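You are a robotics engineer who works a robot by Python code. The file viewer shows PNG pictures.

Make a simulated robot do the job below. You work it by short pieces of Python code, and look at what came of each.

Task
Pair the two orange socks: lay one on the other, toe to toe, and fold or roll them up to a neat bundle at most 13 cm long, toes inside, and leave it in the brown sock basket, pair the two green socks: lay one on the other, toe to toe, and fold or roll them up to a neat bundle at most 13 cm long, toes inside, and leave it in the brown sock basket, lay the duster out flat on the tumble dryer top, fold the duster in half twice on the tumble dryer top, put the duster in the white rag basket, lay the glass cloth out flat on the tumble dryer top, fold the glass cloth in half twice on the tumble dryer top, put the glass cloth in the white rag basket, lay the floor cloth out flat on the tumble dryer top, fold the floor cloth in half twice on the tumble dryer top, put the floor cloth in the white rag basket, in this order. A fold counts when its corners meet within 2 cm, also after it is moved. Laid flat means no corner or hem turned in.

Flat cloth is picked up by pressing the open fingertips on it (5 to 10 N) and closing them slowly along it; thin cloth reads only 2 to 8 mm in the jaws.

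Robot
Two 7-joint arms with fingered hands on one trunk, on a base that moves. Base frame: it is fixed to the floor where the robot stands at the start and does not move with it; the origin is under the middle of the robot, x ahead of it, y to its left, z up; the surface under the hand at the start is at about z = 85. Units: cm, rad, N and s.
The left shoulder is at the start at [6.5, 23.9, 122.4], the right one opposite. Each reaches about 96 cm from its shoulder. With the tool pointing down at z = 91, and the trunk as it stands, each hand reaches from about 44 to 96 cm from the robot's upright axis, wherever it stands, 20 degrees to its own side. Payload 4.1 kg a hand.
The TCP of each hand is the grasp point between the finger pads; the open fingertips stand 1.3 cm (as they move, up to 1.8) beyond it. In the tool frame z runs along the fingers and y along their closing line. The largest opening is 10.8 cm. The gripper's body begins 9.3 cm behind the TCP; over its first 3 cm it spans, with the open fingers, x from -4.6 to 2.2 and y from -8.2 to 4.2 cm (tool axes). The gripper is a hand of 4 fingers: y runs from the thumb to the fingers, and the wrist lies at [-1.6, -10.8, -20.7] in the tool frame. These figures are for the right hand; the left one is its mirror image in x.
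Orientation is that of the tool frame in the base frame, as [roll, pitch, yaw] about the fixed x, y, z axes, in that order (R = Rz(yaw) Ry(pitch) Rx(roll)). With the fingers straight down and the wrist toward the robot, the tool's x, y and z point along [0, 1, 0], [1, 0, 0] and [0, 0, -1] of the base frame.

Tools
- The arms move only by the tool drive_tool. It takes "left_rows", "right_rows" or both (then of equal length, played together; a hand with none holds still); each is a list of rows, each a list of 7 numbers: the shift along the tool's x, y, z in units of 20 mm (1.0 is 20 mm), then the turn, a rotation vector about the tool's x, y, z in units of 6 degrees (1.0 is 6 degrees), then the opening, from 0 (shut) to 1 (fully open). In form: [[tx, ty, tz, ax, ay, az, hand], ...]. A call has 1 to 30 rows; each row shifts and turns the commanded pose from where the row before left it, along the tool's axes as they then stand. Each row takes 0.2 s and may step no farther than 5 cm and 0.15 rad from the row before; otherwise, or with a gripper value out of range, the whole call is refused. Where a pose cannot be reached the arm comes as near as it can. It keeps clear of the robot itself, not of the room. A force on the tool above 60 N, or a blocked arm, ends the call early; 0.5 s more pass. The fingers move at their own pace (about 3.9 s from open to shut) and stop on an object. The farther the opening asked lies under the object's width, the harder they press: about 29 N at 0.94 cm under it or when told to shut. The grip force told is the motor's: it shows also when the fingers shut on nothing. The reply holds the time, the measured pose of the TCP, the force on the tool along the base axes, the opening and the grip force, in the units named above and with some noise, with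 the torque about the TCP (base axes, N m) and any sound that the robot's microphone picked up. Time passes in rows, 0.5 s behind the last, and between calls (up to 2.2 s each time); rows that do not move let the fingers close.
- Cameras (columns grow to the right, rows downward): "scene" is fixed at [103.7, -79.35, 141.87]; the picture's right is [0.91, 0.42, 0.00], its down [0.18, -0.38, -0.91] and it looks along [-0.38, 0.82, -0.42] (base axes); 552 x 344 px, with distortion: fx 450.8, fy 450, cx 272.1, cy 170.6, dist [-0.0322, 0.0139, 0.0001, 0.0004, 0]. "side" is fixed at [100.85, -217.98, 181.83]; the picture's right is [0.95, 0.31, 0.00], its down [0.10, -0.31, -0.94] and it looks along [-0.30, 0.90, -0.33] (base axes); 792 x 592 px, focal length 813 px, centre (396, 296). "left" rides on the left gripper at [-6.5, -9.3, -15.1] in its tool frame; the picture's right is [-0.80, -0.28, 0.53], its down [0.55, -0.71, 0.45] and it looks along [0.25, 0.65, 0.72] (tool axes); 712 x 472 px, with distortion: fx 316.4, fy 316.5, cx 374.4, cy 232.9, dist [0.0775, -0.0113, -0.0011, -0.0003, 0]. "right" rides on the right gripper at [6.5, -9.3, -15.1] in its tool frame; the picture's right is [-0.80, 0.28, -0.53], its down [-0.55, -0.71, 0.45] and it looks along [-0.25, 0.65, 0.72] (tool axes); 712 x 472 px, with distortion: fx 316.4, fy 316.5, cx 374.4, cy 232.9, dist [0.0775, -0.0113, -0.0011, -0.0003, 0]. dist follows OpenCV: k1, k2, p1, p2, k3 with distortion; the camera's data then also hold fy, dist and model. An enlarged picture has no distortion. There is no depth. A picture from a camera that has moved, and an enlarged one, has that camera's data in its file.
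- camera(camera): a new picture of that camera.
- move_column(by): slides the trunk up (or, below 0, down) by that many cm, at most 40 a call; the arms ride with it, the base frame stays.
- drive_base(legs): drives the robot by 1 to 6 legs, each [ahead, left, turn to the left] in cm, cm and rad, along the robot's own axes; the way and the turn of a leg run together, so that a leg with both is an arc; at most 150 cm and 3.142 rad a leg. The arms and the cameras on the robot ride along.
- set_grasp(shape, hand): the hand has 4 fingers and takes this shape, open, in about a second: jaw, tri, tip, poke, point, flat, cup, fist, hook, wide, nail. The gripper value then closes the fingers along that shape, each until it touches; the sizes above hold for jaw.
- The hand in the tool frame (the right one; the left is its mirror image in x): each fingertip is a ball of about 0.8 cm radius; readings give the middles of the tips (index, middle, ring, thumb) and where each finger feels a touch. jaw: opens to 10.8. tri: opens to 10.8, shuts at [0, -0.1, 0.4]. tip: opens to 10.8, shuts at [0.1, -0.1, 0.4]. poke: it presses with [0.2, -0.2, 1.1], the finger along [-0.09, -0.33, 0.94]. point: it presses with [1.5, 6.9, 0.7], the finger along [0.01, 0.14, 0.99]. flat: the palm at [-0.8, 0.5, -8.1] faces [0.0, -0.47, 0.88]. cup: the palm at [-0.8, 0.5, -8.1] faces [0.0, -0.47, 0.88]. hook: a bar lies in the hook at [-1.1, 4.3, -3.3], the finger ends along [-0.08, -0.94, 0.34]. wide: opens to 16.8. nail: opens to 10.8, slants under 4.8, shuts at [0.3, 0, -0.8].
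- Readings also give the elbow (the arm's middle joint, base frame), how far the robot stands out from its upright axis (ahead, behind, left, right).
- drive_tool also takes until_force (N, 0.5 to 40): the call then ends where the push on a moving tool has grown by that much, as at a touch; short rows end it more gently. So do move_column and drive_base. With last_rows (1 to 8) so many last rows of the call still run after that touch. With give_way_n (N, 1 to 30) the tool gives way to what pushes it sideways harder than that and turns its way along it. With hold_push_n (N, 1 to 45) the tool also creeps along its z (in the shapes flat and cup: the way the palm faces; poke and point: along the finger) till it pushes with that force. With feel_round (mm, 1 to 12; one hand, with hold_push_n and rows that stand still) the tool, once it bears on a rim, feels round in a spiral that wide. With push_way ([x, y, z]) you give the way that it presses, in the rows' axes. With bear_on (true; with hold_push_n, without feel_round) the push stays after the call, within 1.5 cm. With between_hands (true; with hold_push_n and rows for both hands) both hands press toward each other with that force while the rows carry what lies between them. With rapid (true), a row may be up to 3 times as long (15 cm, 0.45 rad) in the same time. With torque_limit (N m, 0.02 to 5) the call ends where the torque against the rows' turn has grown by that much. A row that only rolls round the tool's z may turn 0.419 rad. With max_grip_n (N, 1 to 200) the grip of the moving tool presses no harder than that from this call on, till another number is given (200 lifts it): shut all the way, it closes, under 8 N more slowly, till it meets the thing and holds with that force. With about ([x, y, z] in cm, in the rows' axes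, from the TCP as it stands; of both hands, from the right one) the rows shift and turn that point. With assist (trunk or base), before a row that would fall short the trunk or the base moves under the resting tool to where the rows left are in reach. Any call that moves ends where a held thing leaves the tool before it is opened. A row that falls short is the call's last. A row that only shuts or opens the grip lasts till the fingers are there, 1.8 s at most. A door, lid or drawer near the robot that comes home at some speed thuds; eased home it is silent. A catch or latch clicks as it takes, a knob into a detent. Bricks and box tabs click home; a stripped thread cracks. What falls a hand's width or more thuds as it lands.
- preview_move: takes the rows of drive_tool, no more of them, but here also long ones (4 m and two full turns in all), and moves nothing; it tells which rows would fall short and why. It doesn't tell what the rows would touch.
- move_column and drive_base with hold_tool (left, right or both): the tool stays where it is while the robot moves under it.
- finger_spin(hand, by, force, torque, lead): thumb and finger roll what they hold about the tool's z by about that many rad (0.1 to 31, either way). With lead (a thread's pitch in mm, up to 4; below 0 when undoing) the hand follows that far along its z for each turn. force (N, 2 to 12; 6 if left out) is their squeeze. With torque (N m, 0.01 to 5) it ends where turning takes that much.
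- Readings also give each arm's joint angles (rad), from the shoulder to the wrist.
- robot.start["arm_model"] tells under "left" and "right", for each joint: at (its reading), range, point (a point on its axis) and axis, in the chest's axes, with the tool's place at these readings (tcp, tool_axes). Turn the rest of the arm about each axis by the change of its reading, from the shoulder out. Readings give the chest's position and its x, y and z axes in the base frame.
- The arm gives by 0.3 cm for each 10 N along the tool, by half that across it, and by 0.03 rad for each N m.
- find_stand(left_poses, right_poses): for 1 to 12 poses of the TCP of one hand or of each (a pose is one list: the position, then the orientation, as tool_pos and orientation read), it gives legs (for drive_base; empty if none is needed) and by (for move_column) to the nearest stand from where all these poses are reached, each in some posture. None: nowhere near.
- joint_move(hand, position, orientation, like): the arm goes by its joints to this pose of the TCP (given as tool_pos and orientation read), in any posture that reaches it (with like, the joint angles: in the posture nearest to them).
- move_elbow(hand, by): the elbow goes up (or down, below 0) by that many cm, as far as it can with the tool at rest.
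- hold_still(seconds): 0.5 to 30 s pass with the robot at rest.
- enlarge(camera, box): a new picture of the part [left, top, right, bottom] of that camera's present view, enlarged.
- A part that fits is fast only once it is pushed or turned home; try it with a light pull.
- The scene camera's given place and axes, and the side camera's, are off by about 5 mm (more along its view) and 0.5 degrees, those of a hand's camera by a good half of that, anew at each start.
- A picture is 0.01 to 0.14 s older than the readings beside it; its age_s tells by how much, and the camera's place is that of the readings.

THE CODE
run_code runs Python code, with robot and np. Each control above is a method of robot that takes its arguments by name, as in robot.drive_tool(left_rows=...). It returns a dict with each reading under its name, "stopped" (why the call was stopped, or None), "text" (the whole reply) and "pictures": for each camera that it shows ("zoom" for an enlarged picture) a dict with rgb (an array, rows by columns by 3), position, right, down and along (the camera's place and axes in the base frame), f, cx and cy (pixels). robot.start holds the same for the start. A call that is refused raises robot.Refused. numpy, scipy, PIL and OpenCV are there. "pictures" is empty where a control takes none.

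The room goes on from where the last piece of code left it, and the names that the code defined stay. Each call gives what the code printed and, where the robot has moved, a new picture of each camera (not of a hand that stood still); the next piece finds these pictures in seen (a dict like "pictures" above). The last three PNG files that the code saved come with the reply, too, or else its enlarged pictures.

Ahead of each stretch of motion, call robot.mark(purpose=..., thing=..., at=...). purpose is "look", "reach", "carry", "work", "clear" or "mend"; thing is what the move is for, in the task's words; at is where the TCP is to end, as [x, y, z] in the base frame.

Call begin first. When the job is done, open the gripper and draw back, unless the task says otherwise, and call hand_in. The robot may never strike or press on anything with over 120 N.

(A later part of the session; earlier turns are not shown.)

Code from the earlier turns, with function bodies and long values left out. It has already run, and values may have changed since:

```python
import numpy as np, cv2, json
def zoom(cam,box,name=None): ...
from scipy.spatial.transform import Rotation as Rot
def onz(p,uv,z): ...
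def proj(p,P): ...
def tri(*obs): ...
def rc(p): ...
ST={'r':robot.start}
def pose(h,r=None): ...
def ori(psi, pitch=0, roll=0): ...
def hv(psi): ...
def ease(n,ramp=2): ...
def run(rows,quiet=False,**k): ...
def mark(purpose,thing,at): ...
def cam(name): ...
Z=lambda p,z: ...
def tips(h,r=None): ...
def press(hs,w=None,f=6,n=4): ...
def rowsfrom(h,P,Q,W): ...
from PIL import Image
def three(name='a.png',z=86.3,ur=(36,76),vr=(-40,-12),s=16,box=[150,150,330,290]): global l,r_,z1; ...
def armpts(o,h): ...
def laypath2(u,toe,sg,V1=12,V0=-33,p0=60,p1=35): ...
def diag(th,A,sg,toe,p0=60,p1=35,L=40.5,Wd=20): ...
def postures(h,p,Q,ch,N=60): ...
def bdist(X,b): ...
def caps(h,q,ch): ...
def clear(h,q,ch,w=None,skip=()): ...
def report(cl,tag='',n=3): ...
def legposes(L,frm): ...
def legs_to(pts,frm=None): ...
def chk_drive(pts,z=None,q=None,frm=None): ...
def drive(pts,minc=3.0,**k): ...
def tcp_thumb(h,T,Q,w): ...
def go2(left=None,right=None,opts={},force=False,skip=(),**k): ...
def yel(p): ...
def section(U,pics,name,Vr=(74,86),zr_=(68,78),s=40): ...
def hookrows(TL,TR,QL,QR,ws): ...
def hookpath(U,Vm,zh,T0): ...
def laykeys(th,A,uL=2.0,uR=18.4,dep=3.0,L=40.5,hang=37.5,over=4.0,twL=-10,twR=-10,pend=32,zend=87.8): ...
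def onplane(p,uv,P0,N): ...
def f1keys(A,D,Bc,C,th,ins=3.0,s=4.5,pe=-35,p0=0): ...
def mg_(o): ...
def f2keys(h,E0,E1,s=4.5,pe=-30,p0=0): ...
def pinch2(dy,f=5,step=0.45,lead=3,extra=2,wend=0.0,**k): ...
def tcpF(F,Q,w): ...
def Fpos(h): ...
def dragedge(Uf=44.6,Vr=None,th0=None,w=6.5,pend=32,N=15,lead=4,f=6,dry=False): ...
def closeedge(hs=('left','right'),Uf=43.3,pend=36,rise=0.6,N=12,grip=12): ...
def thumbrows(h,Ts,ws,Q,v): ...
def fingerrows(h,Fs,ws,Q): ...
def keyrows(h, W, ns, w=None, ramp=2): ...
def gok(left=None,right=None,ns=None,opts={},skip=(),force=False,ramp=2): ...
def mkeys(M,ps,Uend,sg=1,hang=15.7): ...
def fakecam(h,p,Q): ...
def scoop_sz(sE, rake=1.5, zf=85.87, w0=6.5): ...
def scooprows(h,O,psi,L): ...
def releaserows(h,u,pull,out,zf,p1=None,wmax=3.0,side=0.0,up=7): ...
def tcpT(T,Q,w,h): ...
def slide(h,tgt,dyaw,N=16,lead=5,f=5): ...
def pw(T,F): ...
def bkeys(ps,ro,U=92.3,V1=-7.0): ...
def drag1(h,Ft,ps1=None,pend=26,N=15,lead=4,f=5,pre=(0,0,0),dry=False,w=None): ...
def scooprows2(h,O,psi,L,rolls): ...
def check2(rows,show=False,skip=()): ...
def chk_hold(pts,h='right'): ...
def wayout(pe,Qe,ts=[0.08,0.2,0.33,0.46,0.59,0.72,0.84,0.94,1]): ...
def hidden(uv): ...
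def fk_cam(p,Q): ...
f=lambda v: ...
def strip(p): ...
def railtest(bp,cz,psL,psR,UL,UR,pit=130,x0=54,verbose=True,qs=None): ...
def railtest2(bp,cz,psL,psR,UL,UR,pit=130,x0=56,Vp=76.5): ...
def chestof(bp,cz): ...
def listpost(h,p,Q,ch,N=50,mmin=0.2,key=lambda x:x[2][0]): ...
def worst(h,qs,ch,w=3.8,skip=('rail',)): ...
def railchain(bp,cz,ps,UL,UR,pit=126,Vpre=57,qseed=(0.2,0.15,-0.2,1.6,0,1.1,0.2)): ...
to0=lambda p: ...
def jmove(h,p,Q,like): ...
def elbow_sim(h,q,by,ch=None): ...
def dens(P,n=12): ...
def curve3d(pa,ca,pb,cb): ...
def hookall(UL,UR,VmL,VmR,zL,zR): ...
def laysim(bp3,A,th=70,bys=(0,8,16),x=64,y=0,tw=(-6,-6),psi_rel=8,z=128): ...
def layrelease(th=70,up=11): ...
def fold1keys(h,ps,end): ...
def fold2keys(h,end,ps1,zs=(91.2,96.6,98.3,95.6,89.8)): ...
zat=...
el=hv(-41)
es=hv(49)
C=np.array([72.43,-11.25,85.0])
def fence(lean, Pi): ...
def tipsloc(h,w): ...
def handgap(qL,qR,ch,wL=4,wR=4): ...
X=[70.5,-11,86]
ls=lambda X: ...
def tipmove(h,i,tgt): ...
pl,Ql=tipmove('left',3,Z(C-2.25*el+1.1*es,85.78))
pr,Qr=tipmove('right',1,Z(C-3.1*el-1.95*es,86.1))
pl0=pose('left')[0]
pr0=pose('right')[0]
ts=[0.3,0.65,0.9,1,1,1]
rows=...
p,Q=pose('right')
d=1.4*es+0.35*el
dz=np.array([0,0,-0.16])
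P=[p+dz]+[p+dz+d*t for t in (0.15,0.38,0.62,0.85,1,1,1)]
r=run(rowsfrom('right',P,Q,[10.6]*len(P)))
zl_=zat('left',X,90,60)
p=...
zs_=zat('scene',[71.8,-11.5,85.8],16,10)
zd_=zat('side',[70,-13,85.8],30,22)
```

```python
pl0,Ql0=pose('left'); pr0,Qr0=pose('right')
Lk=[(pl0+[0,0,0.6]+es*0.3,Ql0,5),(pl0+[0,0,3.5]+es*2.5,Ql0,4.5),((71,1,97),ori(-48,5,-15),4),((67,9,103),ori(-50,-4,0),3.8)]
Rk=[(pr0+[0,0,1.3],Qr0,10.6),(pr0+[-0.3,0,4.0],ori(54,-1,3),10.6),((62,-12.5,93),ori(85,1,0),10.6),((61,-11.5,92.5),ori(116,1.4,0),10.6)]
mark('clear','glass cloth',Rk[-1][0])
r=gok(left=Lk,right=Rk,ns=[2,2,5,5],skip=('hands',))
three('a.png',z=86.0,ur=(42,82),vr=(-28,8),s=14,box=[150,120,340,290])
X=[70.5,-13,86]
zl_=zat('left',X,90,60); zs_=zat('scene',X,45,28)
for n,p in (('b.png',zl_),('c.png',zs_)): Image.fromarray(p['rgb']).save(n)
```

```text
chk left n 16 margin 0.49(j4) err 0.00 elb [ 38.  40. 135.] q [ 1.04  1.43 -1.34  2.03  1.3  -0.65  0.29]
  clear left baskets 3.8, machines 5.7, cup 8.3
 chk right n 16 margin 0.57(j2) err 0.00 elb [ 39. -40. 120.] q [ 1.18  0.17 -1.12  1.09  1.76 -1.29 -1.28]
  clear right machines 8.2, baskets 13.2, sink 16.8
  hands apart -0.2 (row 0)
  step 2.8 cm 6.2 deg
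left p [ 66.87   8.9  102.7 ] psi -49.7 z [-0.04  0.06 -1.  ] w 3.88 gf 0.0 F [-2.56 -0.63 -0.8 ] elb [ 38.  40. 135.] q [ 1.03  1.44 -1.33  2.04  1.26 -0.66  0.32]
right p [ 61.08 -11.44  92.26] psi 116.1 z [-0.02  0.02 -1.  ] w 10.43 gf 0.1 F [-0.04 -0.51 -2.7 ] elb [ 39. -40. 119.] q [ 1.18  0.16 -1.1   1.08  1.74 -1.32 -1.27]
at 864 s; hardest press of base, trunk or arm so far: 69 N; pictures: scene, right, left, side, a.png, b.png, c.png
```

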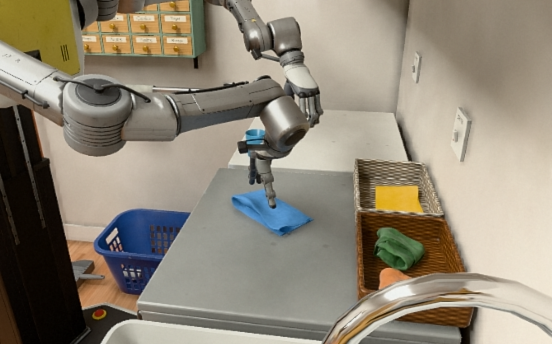

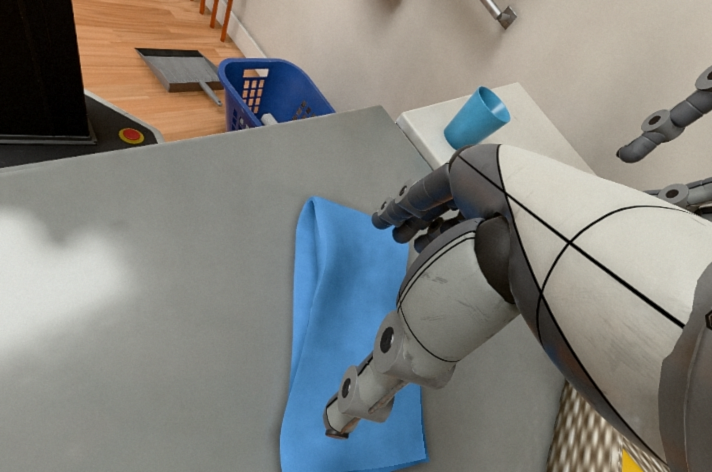

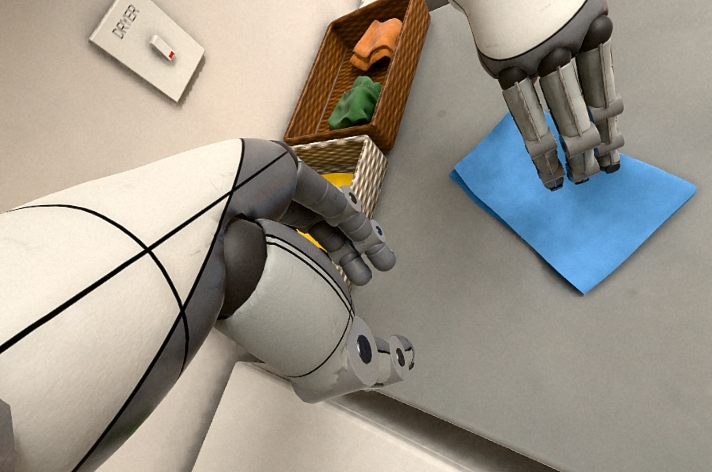

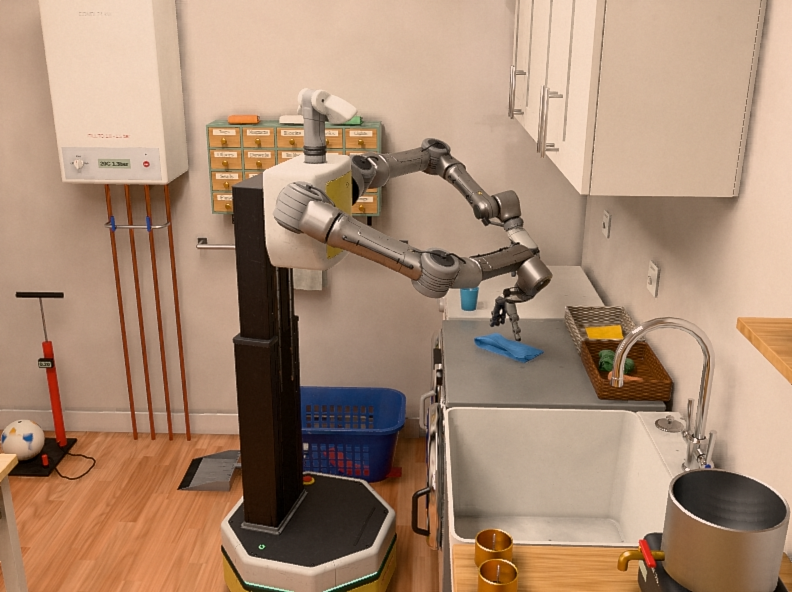

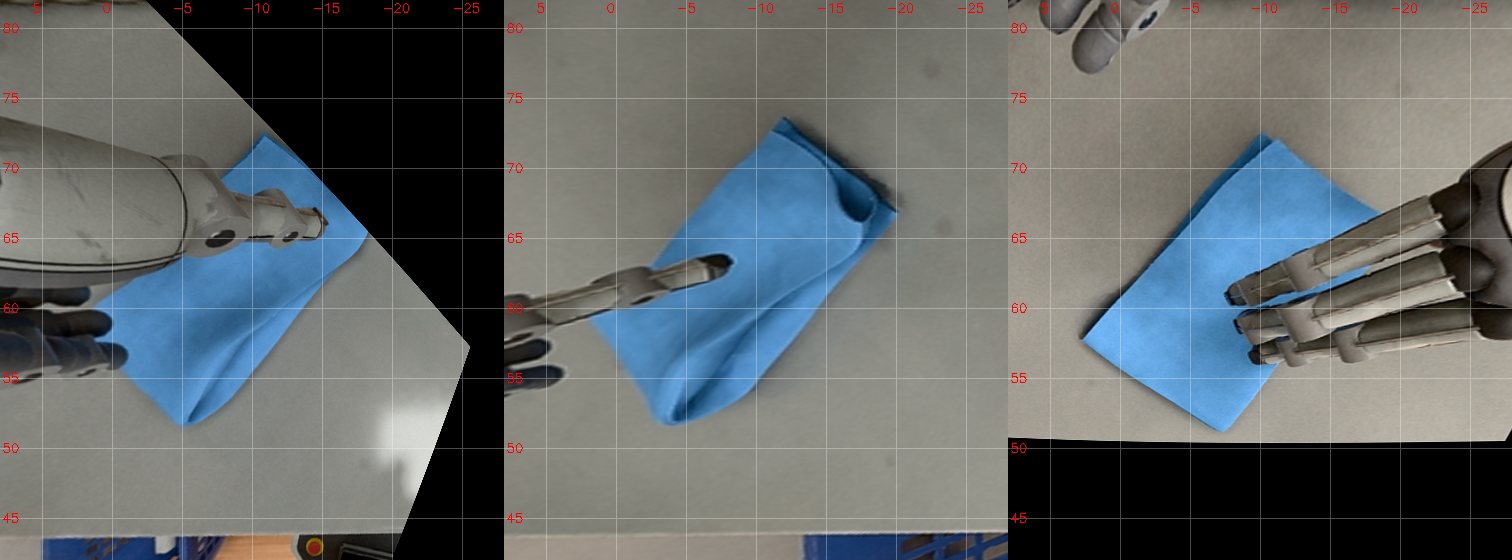

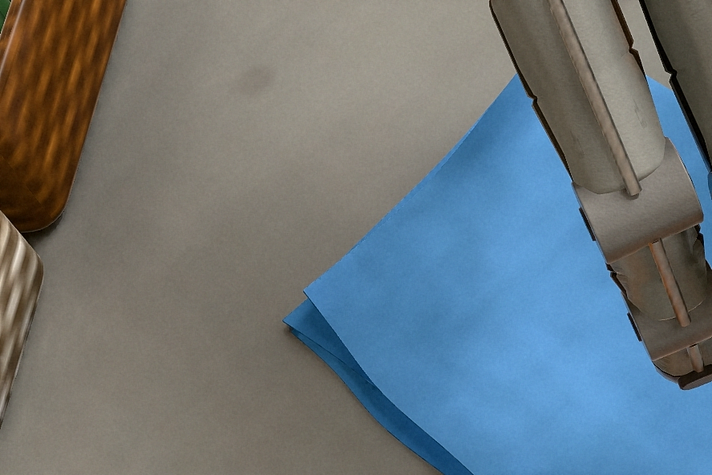

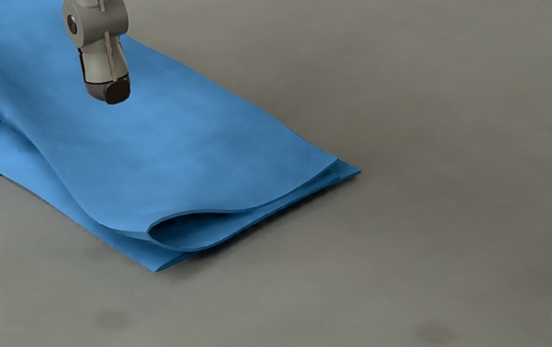

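```python
X=[72.3,-11,85.7]
zl_=zat('left',X,30,20); zs_=zat('scene',[69.5,-14.5,86],24,15); zd_=zat('side',[69.5,-14.5,86],24,18)
for n,p in (('a.png',zl_),('b.png',zs_),('c.png',zd_)): Image.fromarray(p['rgb']).save(n)
```

```text
at 864 s; hardest press of base, trunk or arm so far: 69 N; pictures: a.png, b.png, c.png
```

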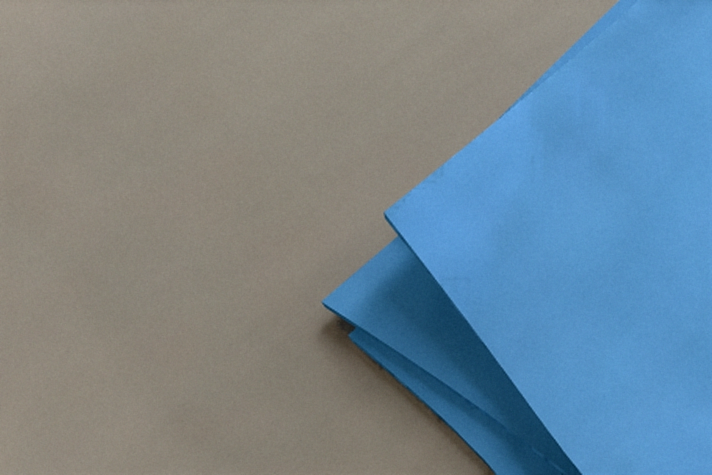

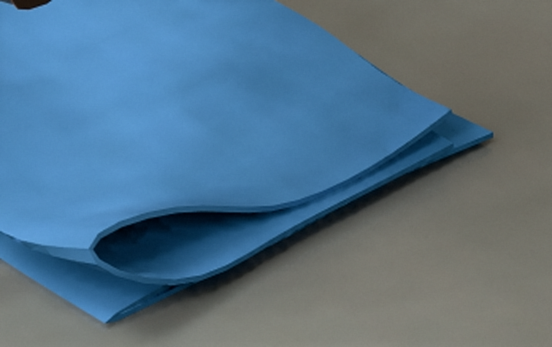

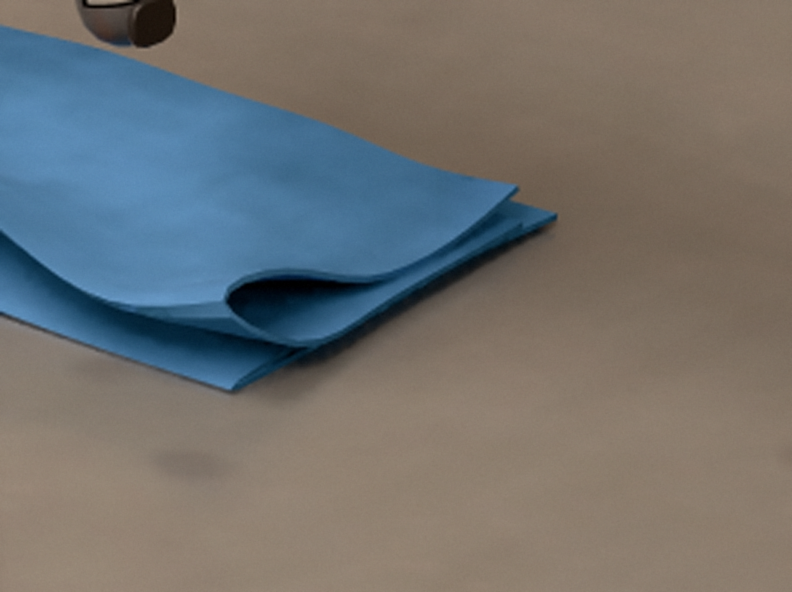

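```python
c4,e4=tri((zl_,(385,213)),(zs_,(451,110))); c2_,e2=tri((zl_,(323,303)),(zs_,(493,134))); print(c4,e4,c2_,e2,'d',np.linalg.norm(c4-c2_),(c4-c2_)@el,(c4-c2_)@es)
c3=onz(zs_,(453,143),c2_[2]+0.2); print(c3,(c3-c2_)@el,(c3-c2_)@es)
print(onz(zs_,(107,322),c2_[2]-0.3),onz(zs_,(92,250),c2_[2]+1.1))
l=cam('left'); r_=cam('right'); 
print('closed free',onz(l,(583,294),85.8),'closed crease',onz(l,(698,188),87),tri((l,(698,188)),(r_,(313,197))))
print(tips('right'))
```

```text
[ 72.44 -11.22  85.92] [0.34, 0.34] [ 73.31 -10.66  85.09] [0.34, 0.34] d 1.3239693757949431 -0.2960267770995738 -0.9869296636568387
[ 72.84 -11.24  85.29] 0.01869572381204157 -0.7445533883345835
[ 66.57 -18.29  84.79] [ 66.21 -17.9   86.19]
closed free [57.77  2.67 85.8 ] closed crease [51.25 -6.75 87.  ] (array([51.77, -6.34, 87.51]), [0.44, 0.44])
[[ 57.61  -6.33  91.99]
 [ 59.3   -5.51  92.06]
 [ 60.9   -4.78  92.23]
 [ 64.38 -16.62  91.87]]
at 864 s; hardest press of base, trunk or arm so far: 69 N; pictures: none, as the robot has not moved
```

```python
Q=ori(117,1.4,2); tr=np.array(ST['r']['right_fingertips']); Tt=np.array([65.6,-14.2,86.45]); p=Tt-Q@tr[3]
print((tr@Q.T+p).round(2))
mark('reach','glass cloth',p)
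r=go2(right=[(p,Q,10.6)])
if r and not r['stopped']:
    r=press(['right'],f=5,n=4); print(tips('right'), r.get('right_touch'))
```

```text
[[ 58.67  -4.02  86.6 ]
 [ 60.34  -3.18  86.63]
 [ 61.93  -2.41  86.75]
 [ 65.6  -14.2   86.45]]
 chk right n 4 margin 0.32(j2) err 0.00 elb [ 39. -31. 119.] q [ 1.22 -0.08 -1.08  0.59  1.75 -1.35 -1.54]
  clear right machines 8.1, baskets 13.9, cup 20.9
  hands apart 11.2 (row 0)
right p [62.51 -8.97 86.75] psi 116.7 z [-0.04  0.01 -1.  ] w 10.43 gf 0.1 F [ 2.86 -0.9  -2.5 ] elb [ 39. -28. 121.] q [ 1.26 -0.15 -1.09  0.42  1.8  -1.35 -1.63]
right p [62.5  -8.96 86.57] psi 116.7 z [-0.04  0.01 -1.  ] w 10.49 gf 0.0 F [ 1.75 -1.53  5.7 ] elb [ 39. -28. 121.] q [ 1.26 -0.16 -1.08  0.4   1.79 -1.35 -1.65]
  > right hand out of reach, approached as far as the arm can: row 3 (row 3: the arm is stretched; short by 0.0 cm and 0.0 rad)
[[ 58.97  -3.89  86.33]
 [ 60.65  -3.06  86.36]
 [ 62.24  -2.3   86.5 ]
 [ 65.84 -14.11  86.16]] None
at 866 s; hardest press of base, trunk or arm so far: 69 N; pictures: scene, right, side
```

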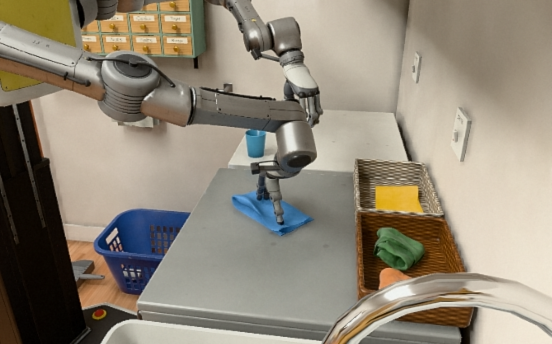

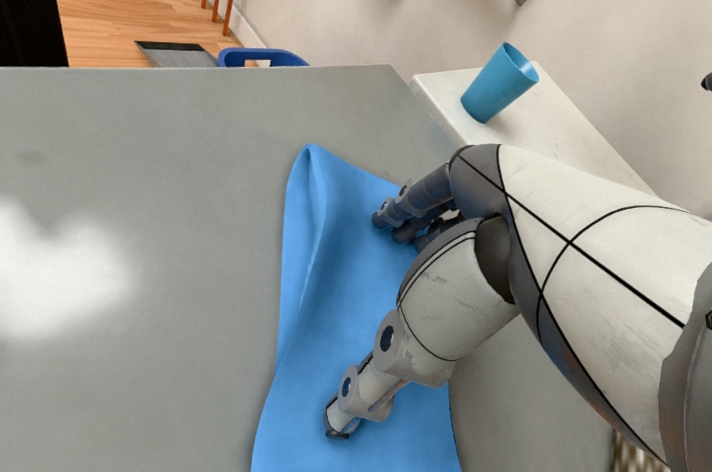

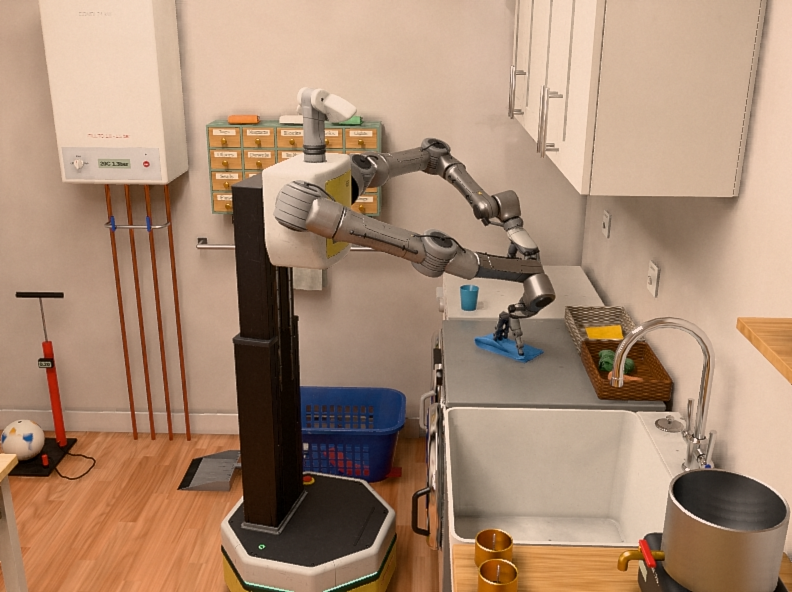

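```python
p,Q=pose('right'); N=20; ts=ease(N,3); tgt=np.array([53.2,-9.0,p[2]]); Q1=ori(116.7,0.8,2)
P=[p+(tgt-p)*min(1,t*1.0+0.04*(1-t)) for t in ts]
Qs=[Rot.from_euler('z',-95*t,degrees=True).as_matrix()@Q1 for t in ts]
rows=rowsfrom('right',P,Qs,[10.6]*N); ok=check2(rows); t=robot.preview_move(**rows)['text']; print(t[:200])
print(min((tr@q.T+x)[3][0] for x,q in zip(P,Qs)))
mark('work','glass cloth',tgt)
if ok and 'every row' in t:
    r=run(rows,hold_push_n=5); print(tips('right'))
    three('a.png',z=86.0,ur=(38,72),vr=(-26,10),s=14,box=[150,120,340,290])
```

```text
chk right n 20 margin 0.34(j2) err 0.00 elb [ 27. -45. 104.] q [ 0.69  0.23 -1.3   1.75  0.18 -1.21  1.01]
  clear right machines 7.7, panel 12.9, sink 13.2
  hands apart 11.6 (row 0)
every row is in reach
right fingertips at the last pose, as now bent (base frame): [[57.6, 9.8, 86.1], [58.8, 8.3, 86.0], [59.9, 6.9, 86.3], [49.0, 1.1, 86.1]]
47.775149847899215
right p [52.86 -9.07 86.47] psi 22.2 z [ 0.02  0.04 -1.  ] w 10.26 gf 0.0 F [1.9  1.96 4.4 ] elb [ 24. -43. 102.] q [ 0.59  0.19 -1.21  1.74  0.12 -1.22  0.89]
[[ 58.06  -5.98  86.3 ]
 [ 58.86  -7.75  86.22]
 [ 59.51  -9.32  86.42]
 [ 47.6  -12.    86.1 ]]
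at 870 s; hardest press of base, trunk or arm so far: 69 N; pictures: scene, right, side, a.png
```

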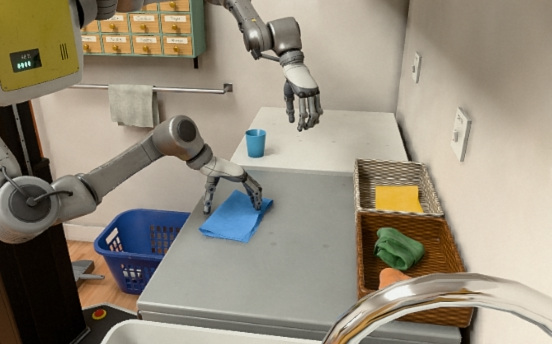

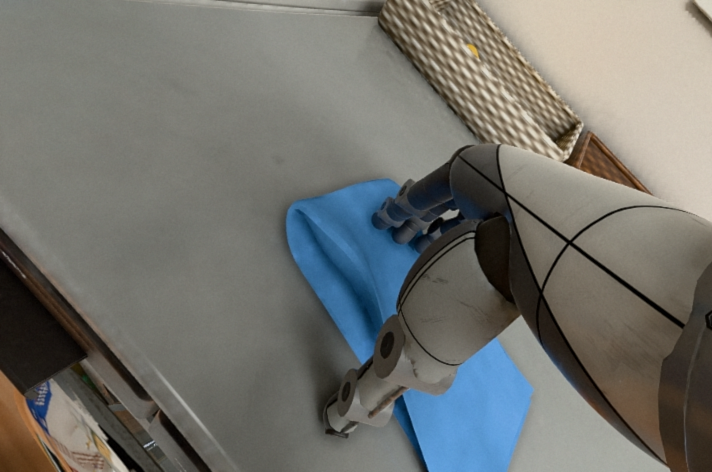

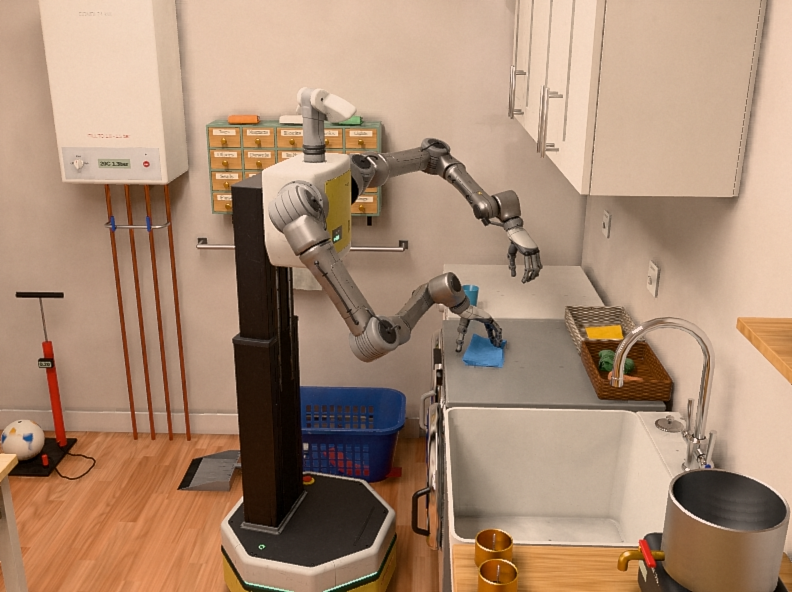

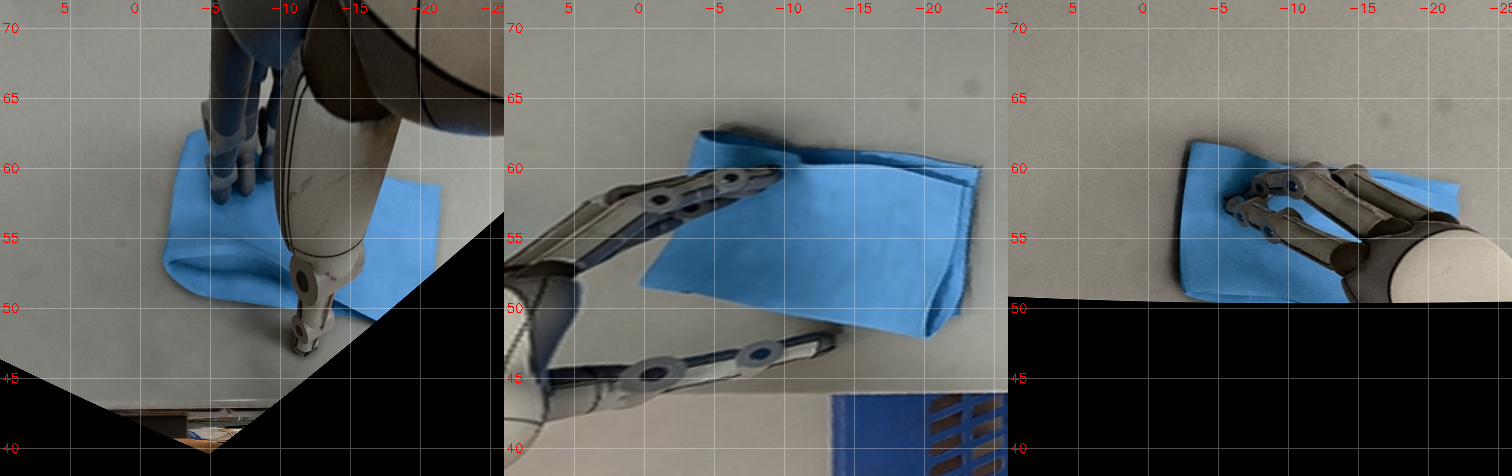

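```python
X=[58.8,-21.8,85.7]
zl_=zat('left',X,30,20); zs_=zat('scene',[54,-21,86],33,21); zr_=zat('right',X,45,30)
for n,p in (('a.png',zl_),('b.png',zs_),('c.png',zr_)): Image.fromarray(p['rgb']).save(n)
```

```text
at 870 s; hardest press of base, trunk or arm so far: 69 N; pictures: a.png, b.png, c.png
```

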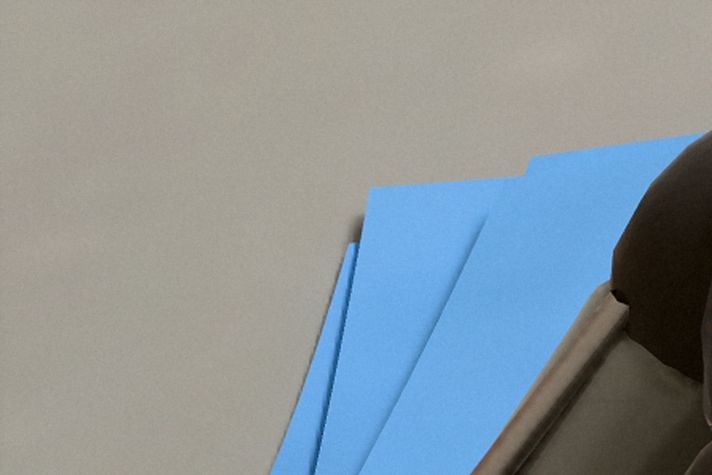

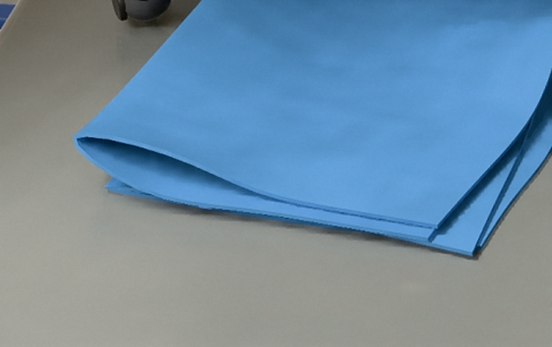

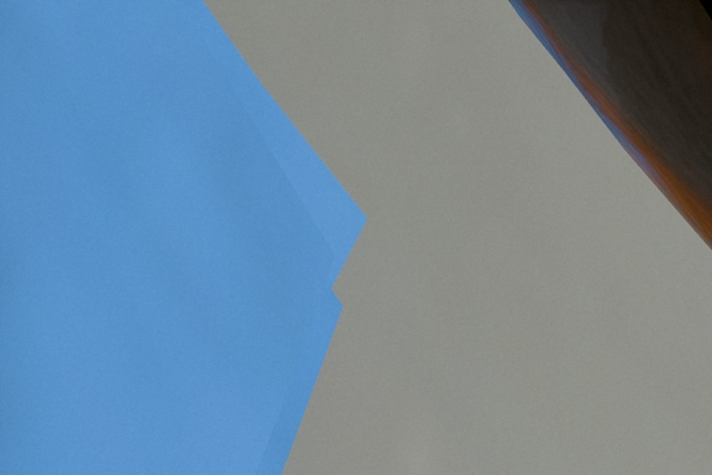

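```python
c2_,e2=tri((zl_,(369,188)),(zr_,(367,217))); c4,e4=tri((zl_,(528,158)),(zr_,(333,258))); print(c2_,e2,c4,e4)
c4b,e=tri((zl_,(528,158)),(zs_,(437,224))); c2b,e_=tri((zl_,(369,188)),(zs_,(474,253))); print(c4b,e,c2b,e_,c4b-c2b)
print('L3',onz(zr_,(343,306),c2_[2]+0.2)-c2_,'L4',onz(zr_,(333,258),c2_[2]+0.5)-c2_,'L1',onz(zl_,(348,243),c2_[2]-0.3)-c2_)
print('L3 s',onz(zs_,(430,241),c2b[2]+0.2)-c2b)
print('crease ends',onz(zs_,(106,190),85.1),onz(zs_,(76,140),86.5))
```

```text
[ 58.74 -21.64  86.2 ] [0.22, 0.22] [ 57.51 -20.98  86.76] [0.28, 0.28]
[ 58.11 -22.31  85.71] [0.55, 0.55] [ 59.3  -22.83  85.23] [0.48, 0.48] [-1.19  0.52  0.48]
L3 [-1.37  0.49  0.2 ] L4 [-1.4   0.98  0.5 ] L1 [ 0.17  0.   -0.3 ]
L3 s [-0.74  0.09  0.2 ]
crease ends [ 49.03 -21.25  85.1 ] [ 48.19 -21.02  86.5 ]
at 870 s; hardest press of base, trunk or arm so far: 69 N; pictures: none, as the robot has not moved
```

```python
p0,Q0=pose('right'); Q=ori(82,-3,3); F=np.array([55.1,-14.6,86.45]); p=tcpF(F,Q,6.5)
K=[(p0+[0,-0.1,2.2],Q0,10.0),(Z((p0+p)/2,90.6),ori(52,-1,2),8.2),(p+[0,0,2.0],ori(78,-3,3),6.6),(p,Q,6.5)]
mark('reach','glass cloth',p)
r=gok(right=K,ns=[2,5,4,2]); print(tips('right'))
three('a.png',z=86.0,ur=(38,72),vr=(-26,10),s=14,box=[150,120,340,290])
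```

```text
chk right n 15 margin 0.60(j2) err 0.00 elb [ 33. -54. 115.] q [ 0.97  0.5  -1.28  1.66  1.34 -0.91 -0.42]
  clear right machines 7.9, panel 12.9, sink 13.4
  hands apart 15.5 (row 4)
  step 1.5 cm 6.5 deg
right p [ 54.4  -18.69  86.9 ] psi 81.5 z [-0.08 -0.04 -1.  ] w 6.44 gf 0.0 F [ 2.45 -1.62  2.4 ] elb [ 32. -53. 114.] q [ 0.94  0.48 -1.24  1.65  1.33 -0.96 -0.42]
[[ 54.03 -14.57  86.33]
 [ 55.94 -15.02  86.18]
 [ 57.67 -15.05  86.53]
 [ 54.21 -22.79  86.79]]
at 874 s; hardest press of base, trunk or arm so far: 69 N; pictures: scene, right, side, a.png
```

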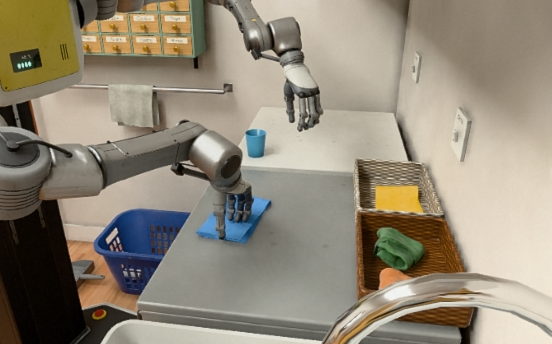

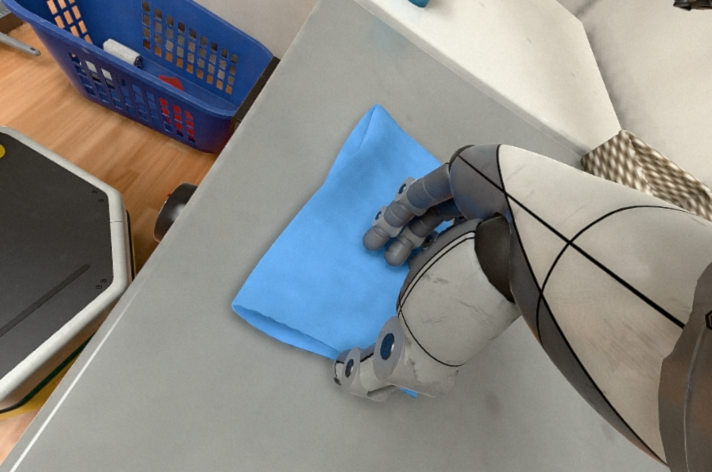

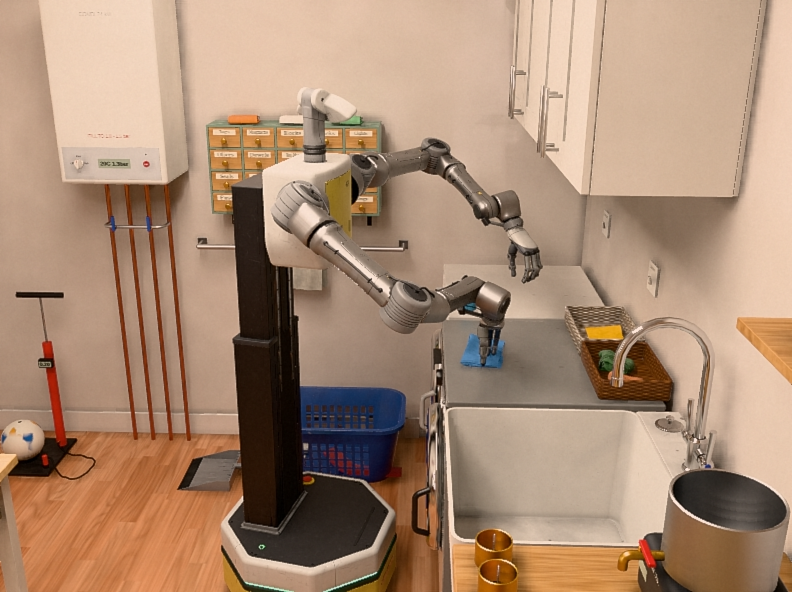

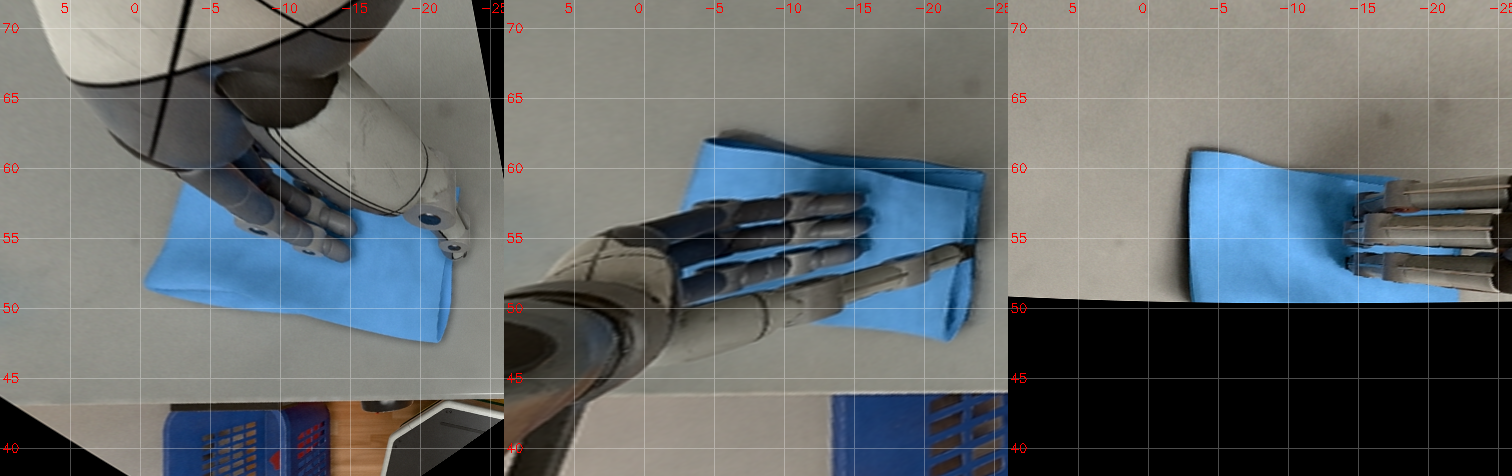

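```python
mark('work','glass cloth',(42.5,-19,85))
r=drag1('right',(45.1,-16.6),ps1=41,pend=24,N=15,lead=3,f=5,w=6.5); print(tips('right'))
three('a.png',z=86.0,ur=(32,66),vr=(-32,4),s=14,box=[140,120,330,290])
zs_=zat('scene',[43,-20,85],45,28); Image.fromarray(zs_['rgb']).save('b.png')
```

```text
chk right n 19 margin 0.39(j4) err 0.00 elb [  4. -55. 100.] q [ 0.12  0.56 -1.08  2.05 -0.04 -0.56  0.46]
  clear right machines 5.6, panel 7.4, doors 10.5
  hands apart 21.3 (row 0)
every row is in reach
right fingertips at the last pose, as now bent (base frame): [[47.1, -3.4, 86. [0.5  0.33 0.17 0.75 0.65 0.56]
right p [ 42.21 -19.16  84.9 ] psi 41.4 z [ 0.31  0.26 -0.91] w 6.57 gf 0.1 F [ 2.51 -1.43  3.  ] elb [  4. -55. 100.] q [ 0.11  0.56 -1.07  2.04 -0.02 -0.56  0.42]
[[ 44.49 -15.9   86.16]
 [ 45.74 -17.38  86.25]
 [ 46.79 -18.73  86.61]
 [ 39.81 -21.87  82.97]]
at 878 s; hardest press of base, trunk or arm so far: 69 N; pictures: scene, right, side, a.png, b.png
```

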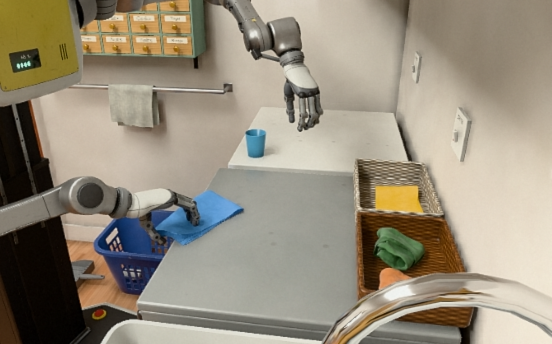

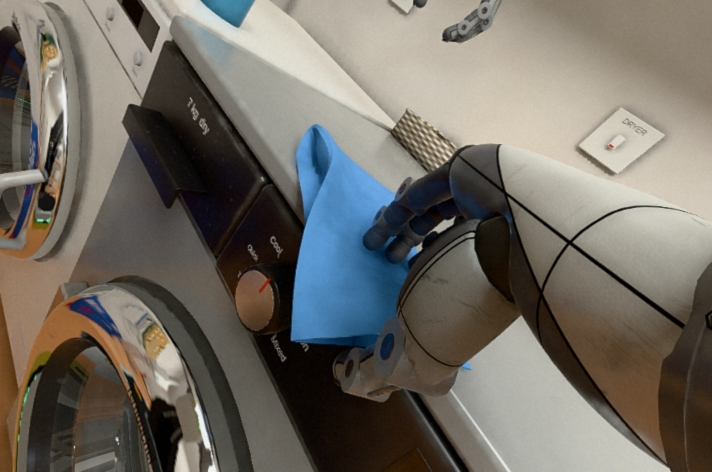

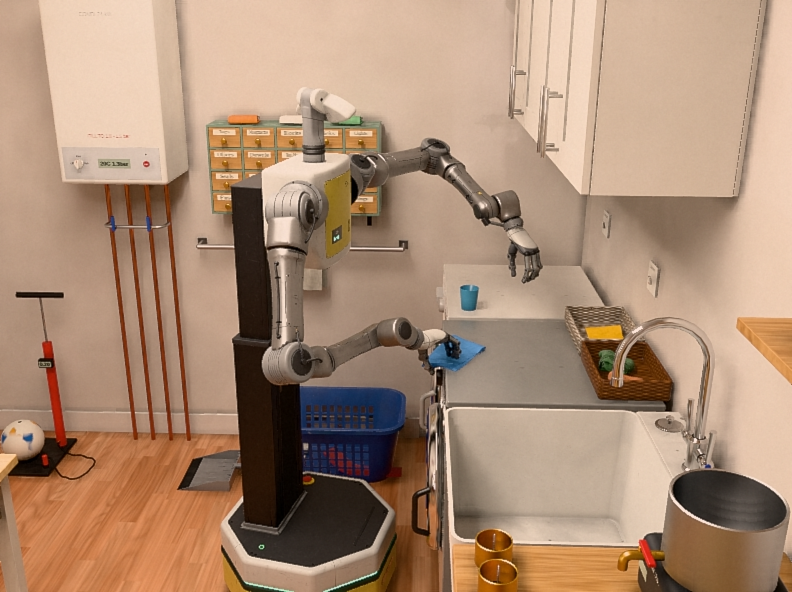

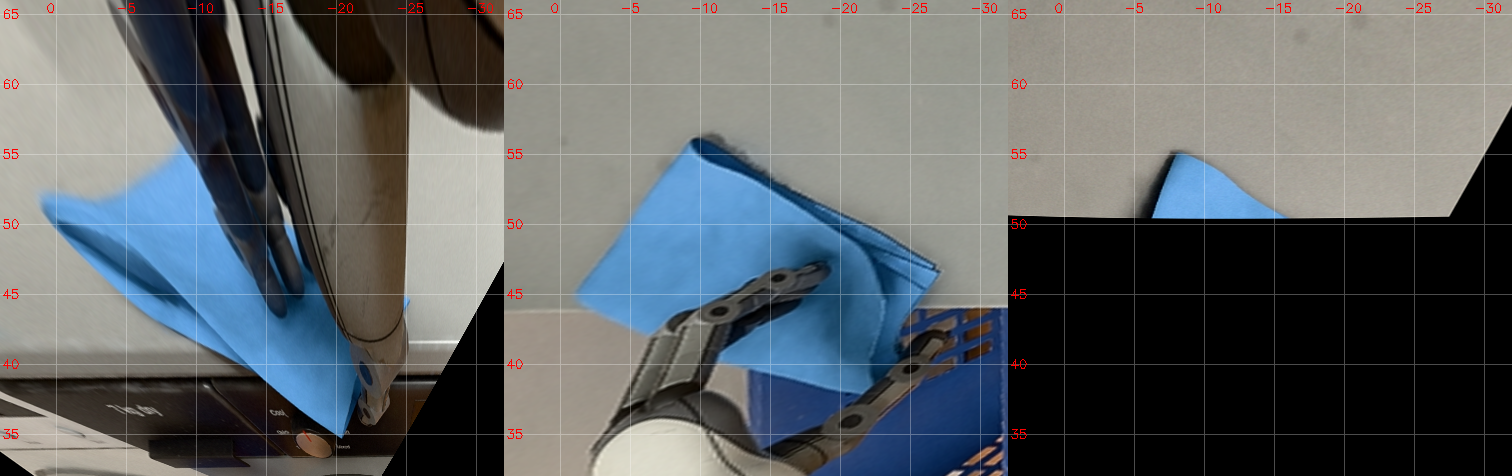

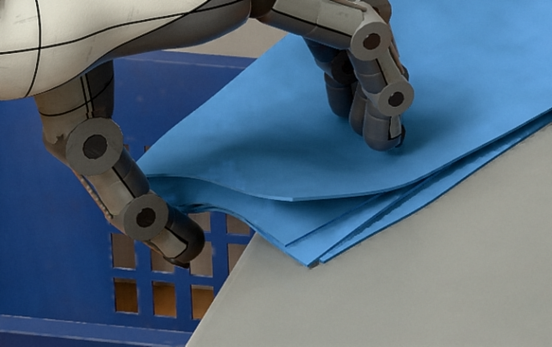

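```python
zs_=zat('scene',[44,-23.5,85.5],24,15); zd_=zat('side',[42,-22,85],24,18); zr_=rc(zoom('right',[270,290,490,430]))
for n,p in (('a.png',zs_),('b.png',zd_),('c.png',zr_)): Image.fromarray(p['rgb']).save(n)
```

```text
at 878 s; hardest press of base, trunk or arm so far: 69 N; pictures: a.png, b.png, c.png
```

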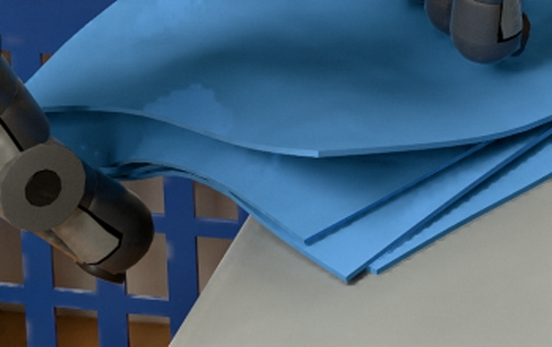

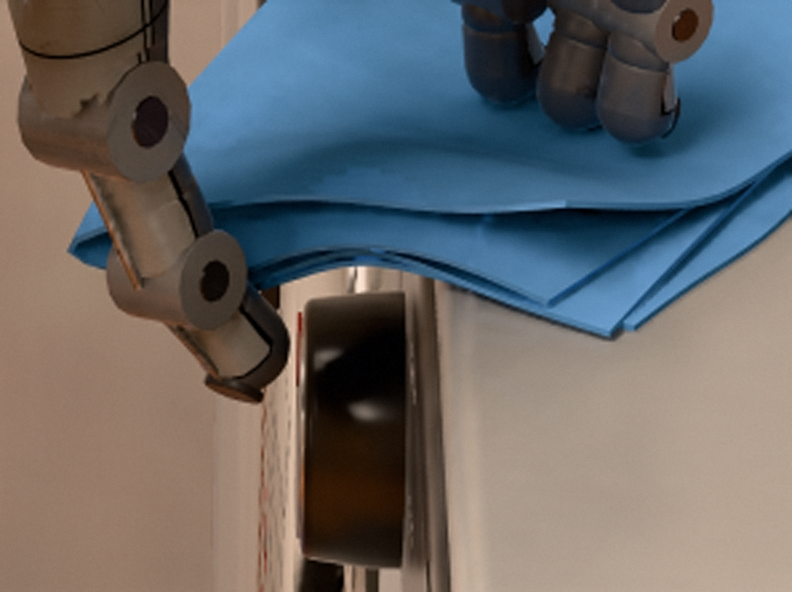

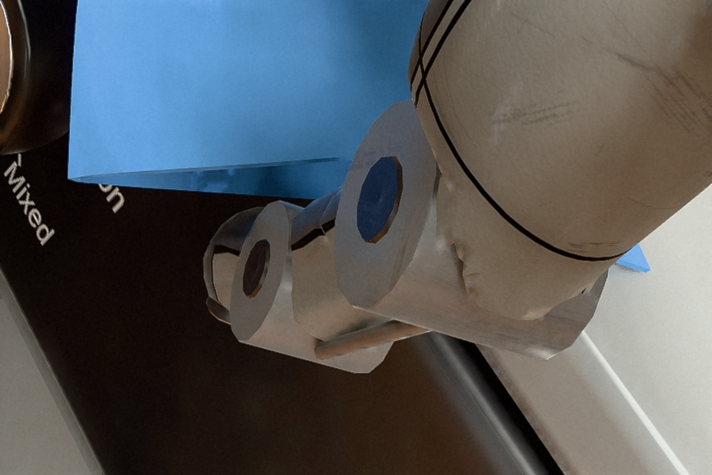

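```python
for nm,a,b in (('L1',(376,272),(632,329)),('L2',(347,279),(611,333)),('L3',(305,241),(549,303)),('L4',(317,153),(565,205))):
    print(nm,tri((zs_,a),(zd_,b)))
print('L2 r',tri((zs_,(347,279)),(zr_,(649,269))),onz(zr_,(649,269),85.3),onz(zs_,(347,279),85.3),onz(zd_,(611,333),85.3))
print('L3',onz(zs_,(305,241),85.5),onz(zd_,(549,303),85.5))
print('crease',tri((zd_,(69,250)),(zr_,(68,178))))
print('thumb',proj(zd_,[tips('right')[3]]),proj(zs_,[tips('right')[3]]))
```

```text
L1 (array([ 46.38, -25.58,  85.73]), [0.57, 0.57])
L2 (array([ 45.99, -26.1 ,  85.87]), [0.57, 0.57])
L3 (array([ 44.89, -25.29,  86.07]), [0.56, 0.56])
L4 (array([ 45.13, -24.8 ,  87.77]), [0.54, 0.54])
L2 r (array([ 46.08, -25.55,  85.08]), [0.19, 0.19]) [ 45.98 -25.42  85.3 ] [ 46.2  -26.15  85.3 ] [ 45.79 -23.62  85.3 ]
L3 [ 45.08 -25.33  85.5 ] [ 44.7  -22.81  85.5 ]
crease (array([ 35.91, -19.89,  84.9 ]), [0.2, 0.2])
thumb [[275.31 404.77]] [[125.09 226.36]]
at 878 s; hardest press of base, trunk or arm so far: 69 N; pictures: none, as the robot has not moved
```

```python
def scoop3(h,Ft,ps0,ps1,L,rolls,F0=None,nturn=3):
    # like scooprows2, but the hand swings about the fingertips from ps0 to ps1 in the first rows
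    F0=Fpos(h)[:2] if F0 is None else F0; P=[];Qs=[];T=[]
    for i,(x,ro) in enumerate(zip(L,rolls)):
        t=min(1,(i+1)/nturn); ps=ps0+(ps1-ps0)*t; Fi=F0+(np.array(Ft)-F0)*t; q=ori(ps,x[2],ro)
        Ti=Z(Fi+hv(ps)[:2]*(x[0]-5.0),x[1]); T.append(Ti); P.append(Ti+(x[3]/2+0.85)*q[:,1]-0.33*q[:,2]); Qs.append(q)
    return rowsfrom(h,P,Qs,[x[3] for x in L]),P,Qs,np.array(T)
L3_=[pw((-2.0,82.7),(5.0,86.15)),pw((-1.4,82.4),(5.0,86.2)),pw((-0.8,82.2),(4.95,86.45)),(-0.35,82.3,43,4.95),(-0.25,82.8,47,4.4),(-0.15,83.4,50,3.85),(0,84.0,51,3.3),(0.15,84.5,51,2.75),(0.3,85.0,50,2.2),(0.45,85.4,49,1.65),(0.6,85.7,47,1.1),(0.7,85.9,46,0.55),(0.7,86,45,0),(0.7,86,45,0),(0.7,86,45,0)]
rolls=[0,0,-2,-5,-8,-11,-14,-17,-19,-21,-22,-22,-22,-22,-22]
rows,P,Qs,T=scoop3('right',(44.75,-16.9),41.4,52,L3_,rolls)
for x,p,q in zip(L3_,P,Qs): print(np.round(x,1),(tipsloc('right',x[3])@q.T+p).round(1).tolist())
ok=check2(rows); t=robot.preview_move(**rows)['text']; print(t[:80],np.abs(np.array(rows['right_rows']))[:,:6].max(0).round(2))
```

```text
[-2.  82.7 26.2  6.2] [[44.5, -16.0, 86.1], [45.8, -17.4, 86.1], [46.9, -18.7, 86.4], [40.3, -22.0, 82.8]]
[-1.4 82.4 30.7  5.8] [[44.3, -16.1, 86.2], [45.7, -17.4, 86.2], [46.9, -18.7, 86.4], [40.9, -21.9, 82.5]]
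[-0.8 82.2 36.5  5.6] [[44.1, -16.3, 86.4], [45.6, -17.5, 86.5], [46.8, -18.7, 86.8], [41.5, -21.7, 82.3]]
[-0.4 82.3 43.   5. ] [[43.8, -16.7, 86.7], [45.2, -17.9, 86.8], [46.4, -19.2, 87.2], [41.7, -21.4, 82.4]]
[-0.2 82.8 47.   4.4] [[43.5, -17.1, 87.1], [44.8, -18.4, 87.3], [45.9, -19.8, 87.7], [41.7, -21.3, 82.9]]
[-0.2 83.4 50.   3.8] [[43.2, -17.5, 87.5], [44.5, -18.8, 87.7], [45.5, -20.3, 88.1], [41.7, -21.2, 83.5]]
[ 0.  84.  51.   3.3] [[43.1, -17.7, 87.7], [44.3, -19.1, 88.0], [45.3, -20.5, 88.4], [41.8, -21.0, 84.1]]
[ 0.2 84.5 51.   2.8] [[43.0, -17.8, 87.7], [44.2, -19.3, 88.1], [45.0, -20.8, 88.6], [41.8, -20.9, 84.6]]
[ 0.3 85.  50.   2.2] [[42.9, -17.9, 87.7], [44.0, -19.4, 88.1], [44.9, -20.9, 88.7], [41.9, -20.7, 85.1]]
[ 0.4 85.4 49.   1.6] [[42.9, -18.0, 87.7], [43.9, -19.5, 88.1], [44.7, -21.0, 88.7], [42.0, -20.6, 85.5]]
[ 0.6 85.7 47.   1.1] [[42.8, -18.2, 87.5], [43.8, -19.6, 87.9], [44.6, -21.1, 88.6], [42.0, -20.4, 85.8]]
[ 0.7 85.9 46.   0.6] [[42.6, -18.4, 87.2], [43.7, -19.8, 87.7], [44.5, -21.3, 88.4], [42.1, -20.3, 86.0]]
[ 0.7 86.  45.   0. ] [[42.4, -18.6, 86.9], [43.5, -20.1, 87.4], [44.3, -21.6, 88.1], [42.1, -20.3, 86.1]]
[ 0.7 86.  45.   0. ] [[42.4, -18.6, 86.9], [43.5, -20.1, 87.4], [44.3, -21.6, 88.1], [42.1, -20.3, 86.1]]
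[ 0.7 86.  45.   0. ] [[42.4, -18.6, 86.9], [43.5, -20.1, 87.4], [44.3, -21.6, 88.1], [42.1, -20.3, 86.1]]
 chk right n 15 margin 0.49(j4) err 0.00 elb [ -7. -47.  97.] q [-0.22  0.38 -0.84  1.92 -0.18 -0.02  0.01]
  clear right machines 3.9, panel 5.0, sink 9.5
  hands apart 31.8 (row 0)
every row is in reach
right fingertips at the last pose, as now bent (base frame [0.12 0.14 0.25 1.09 0.5  0.53]
at 878 s; hardest press of base, trunk or arm so far: 69 N; pictures: scene, side
```

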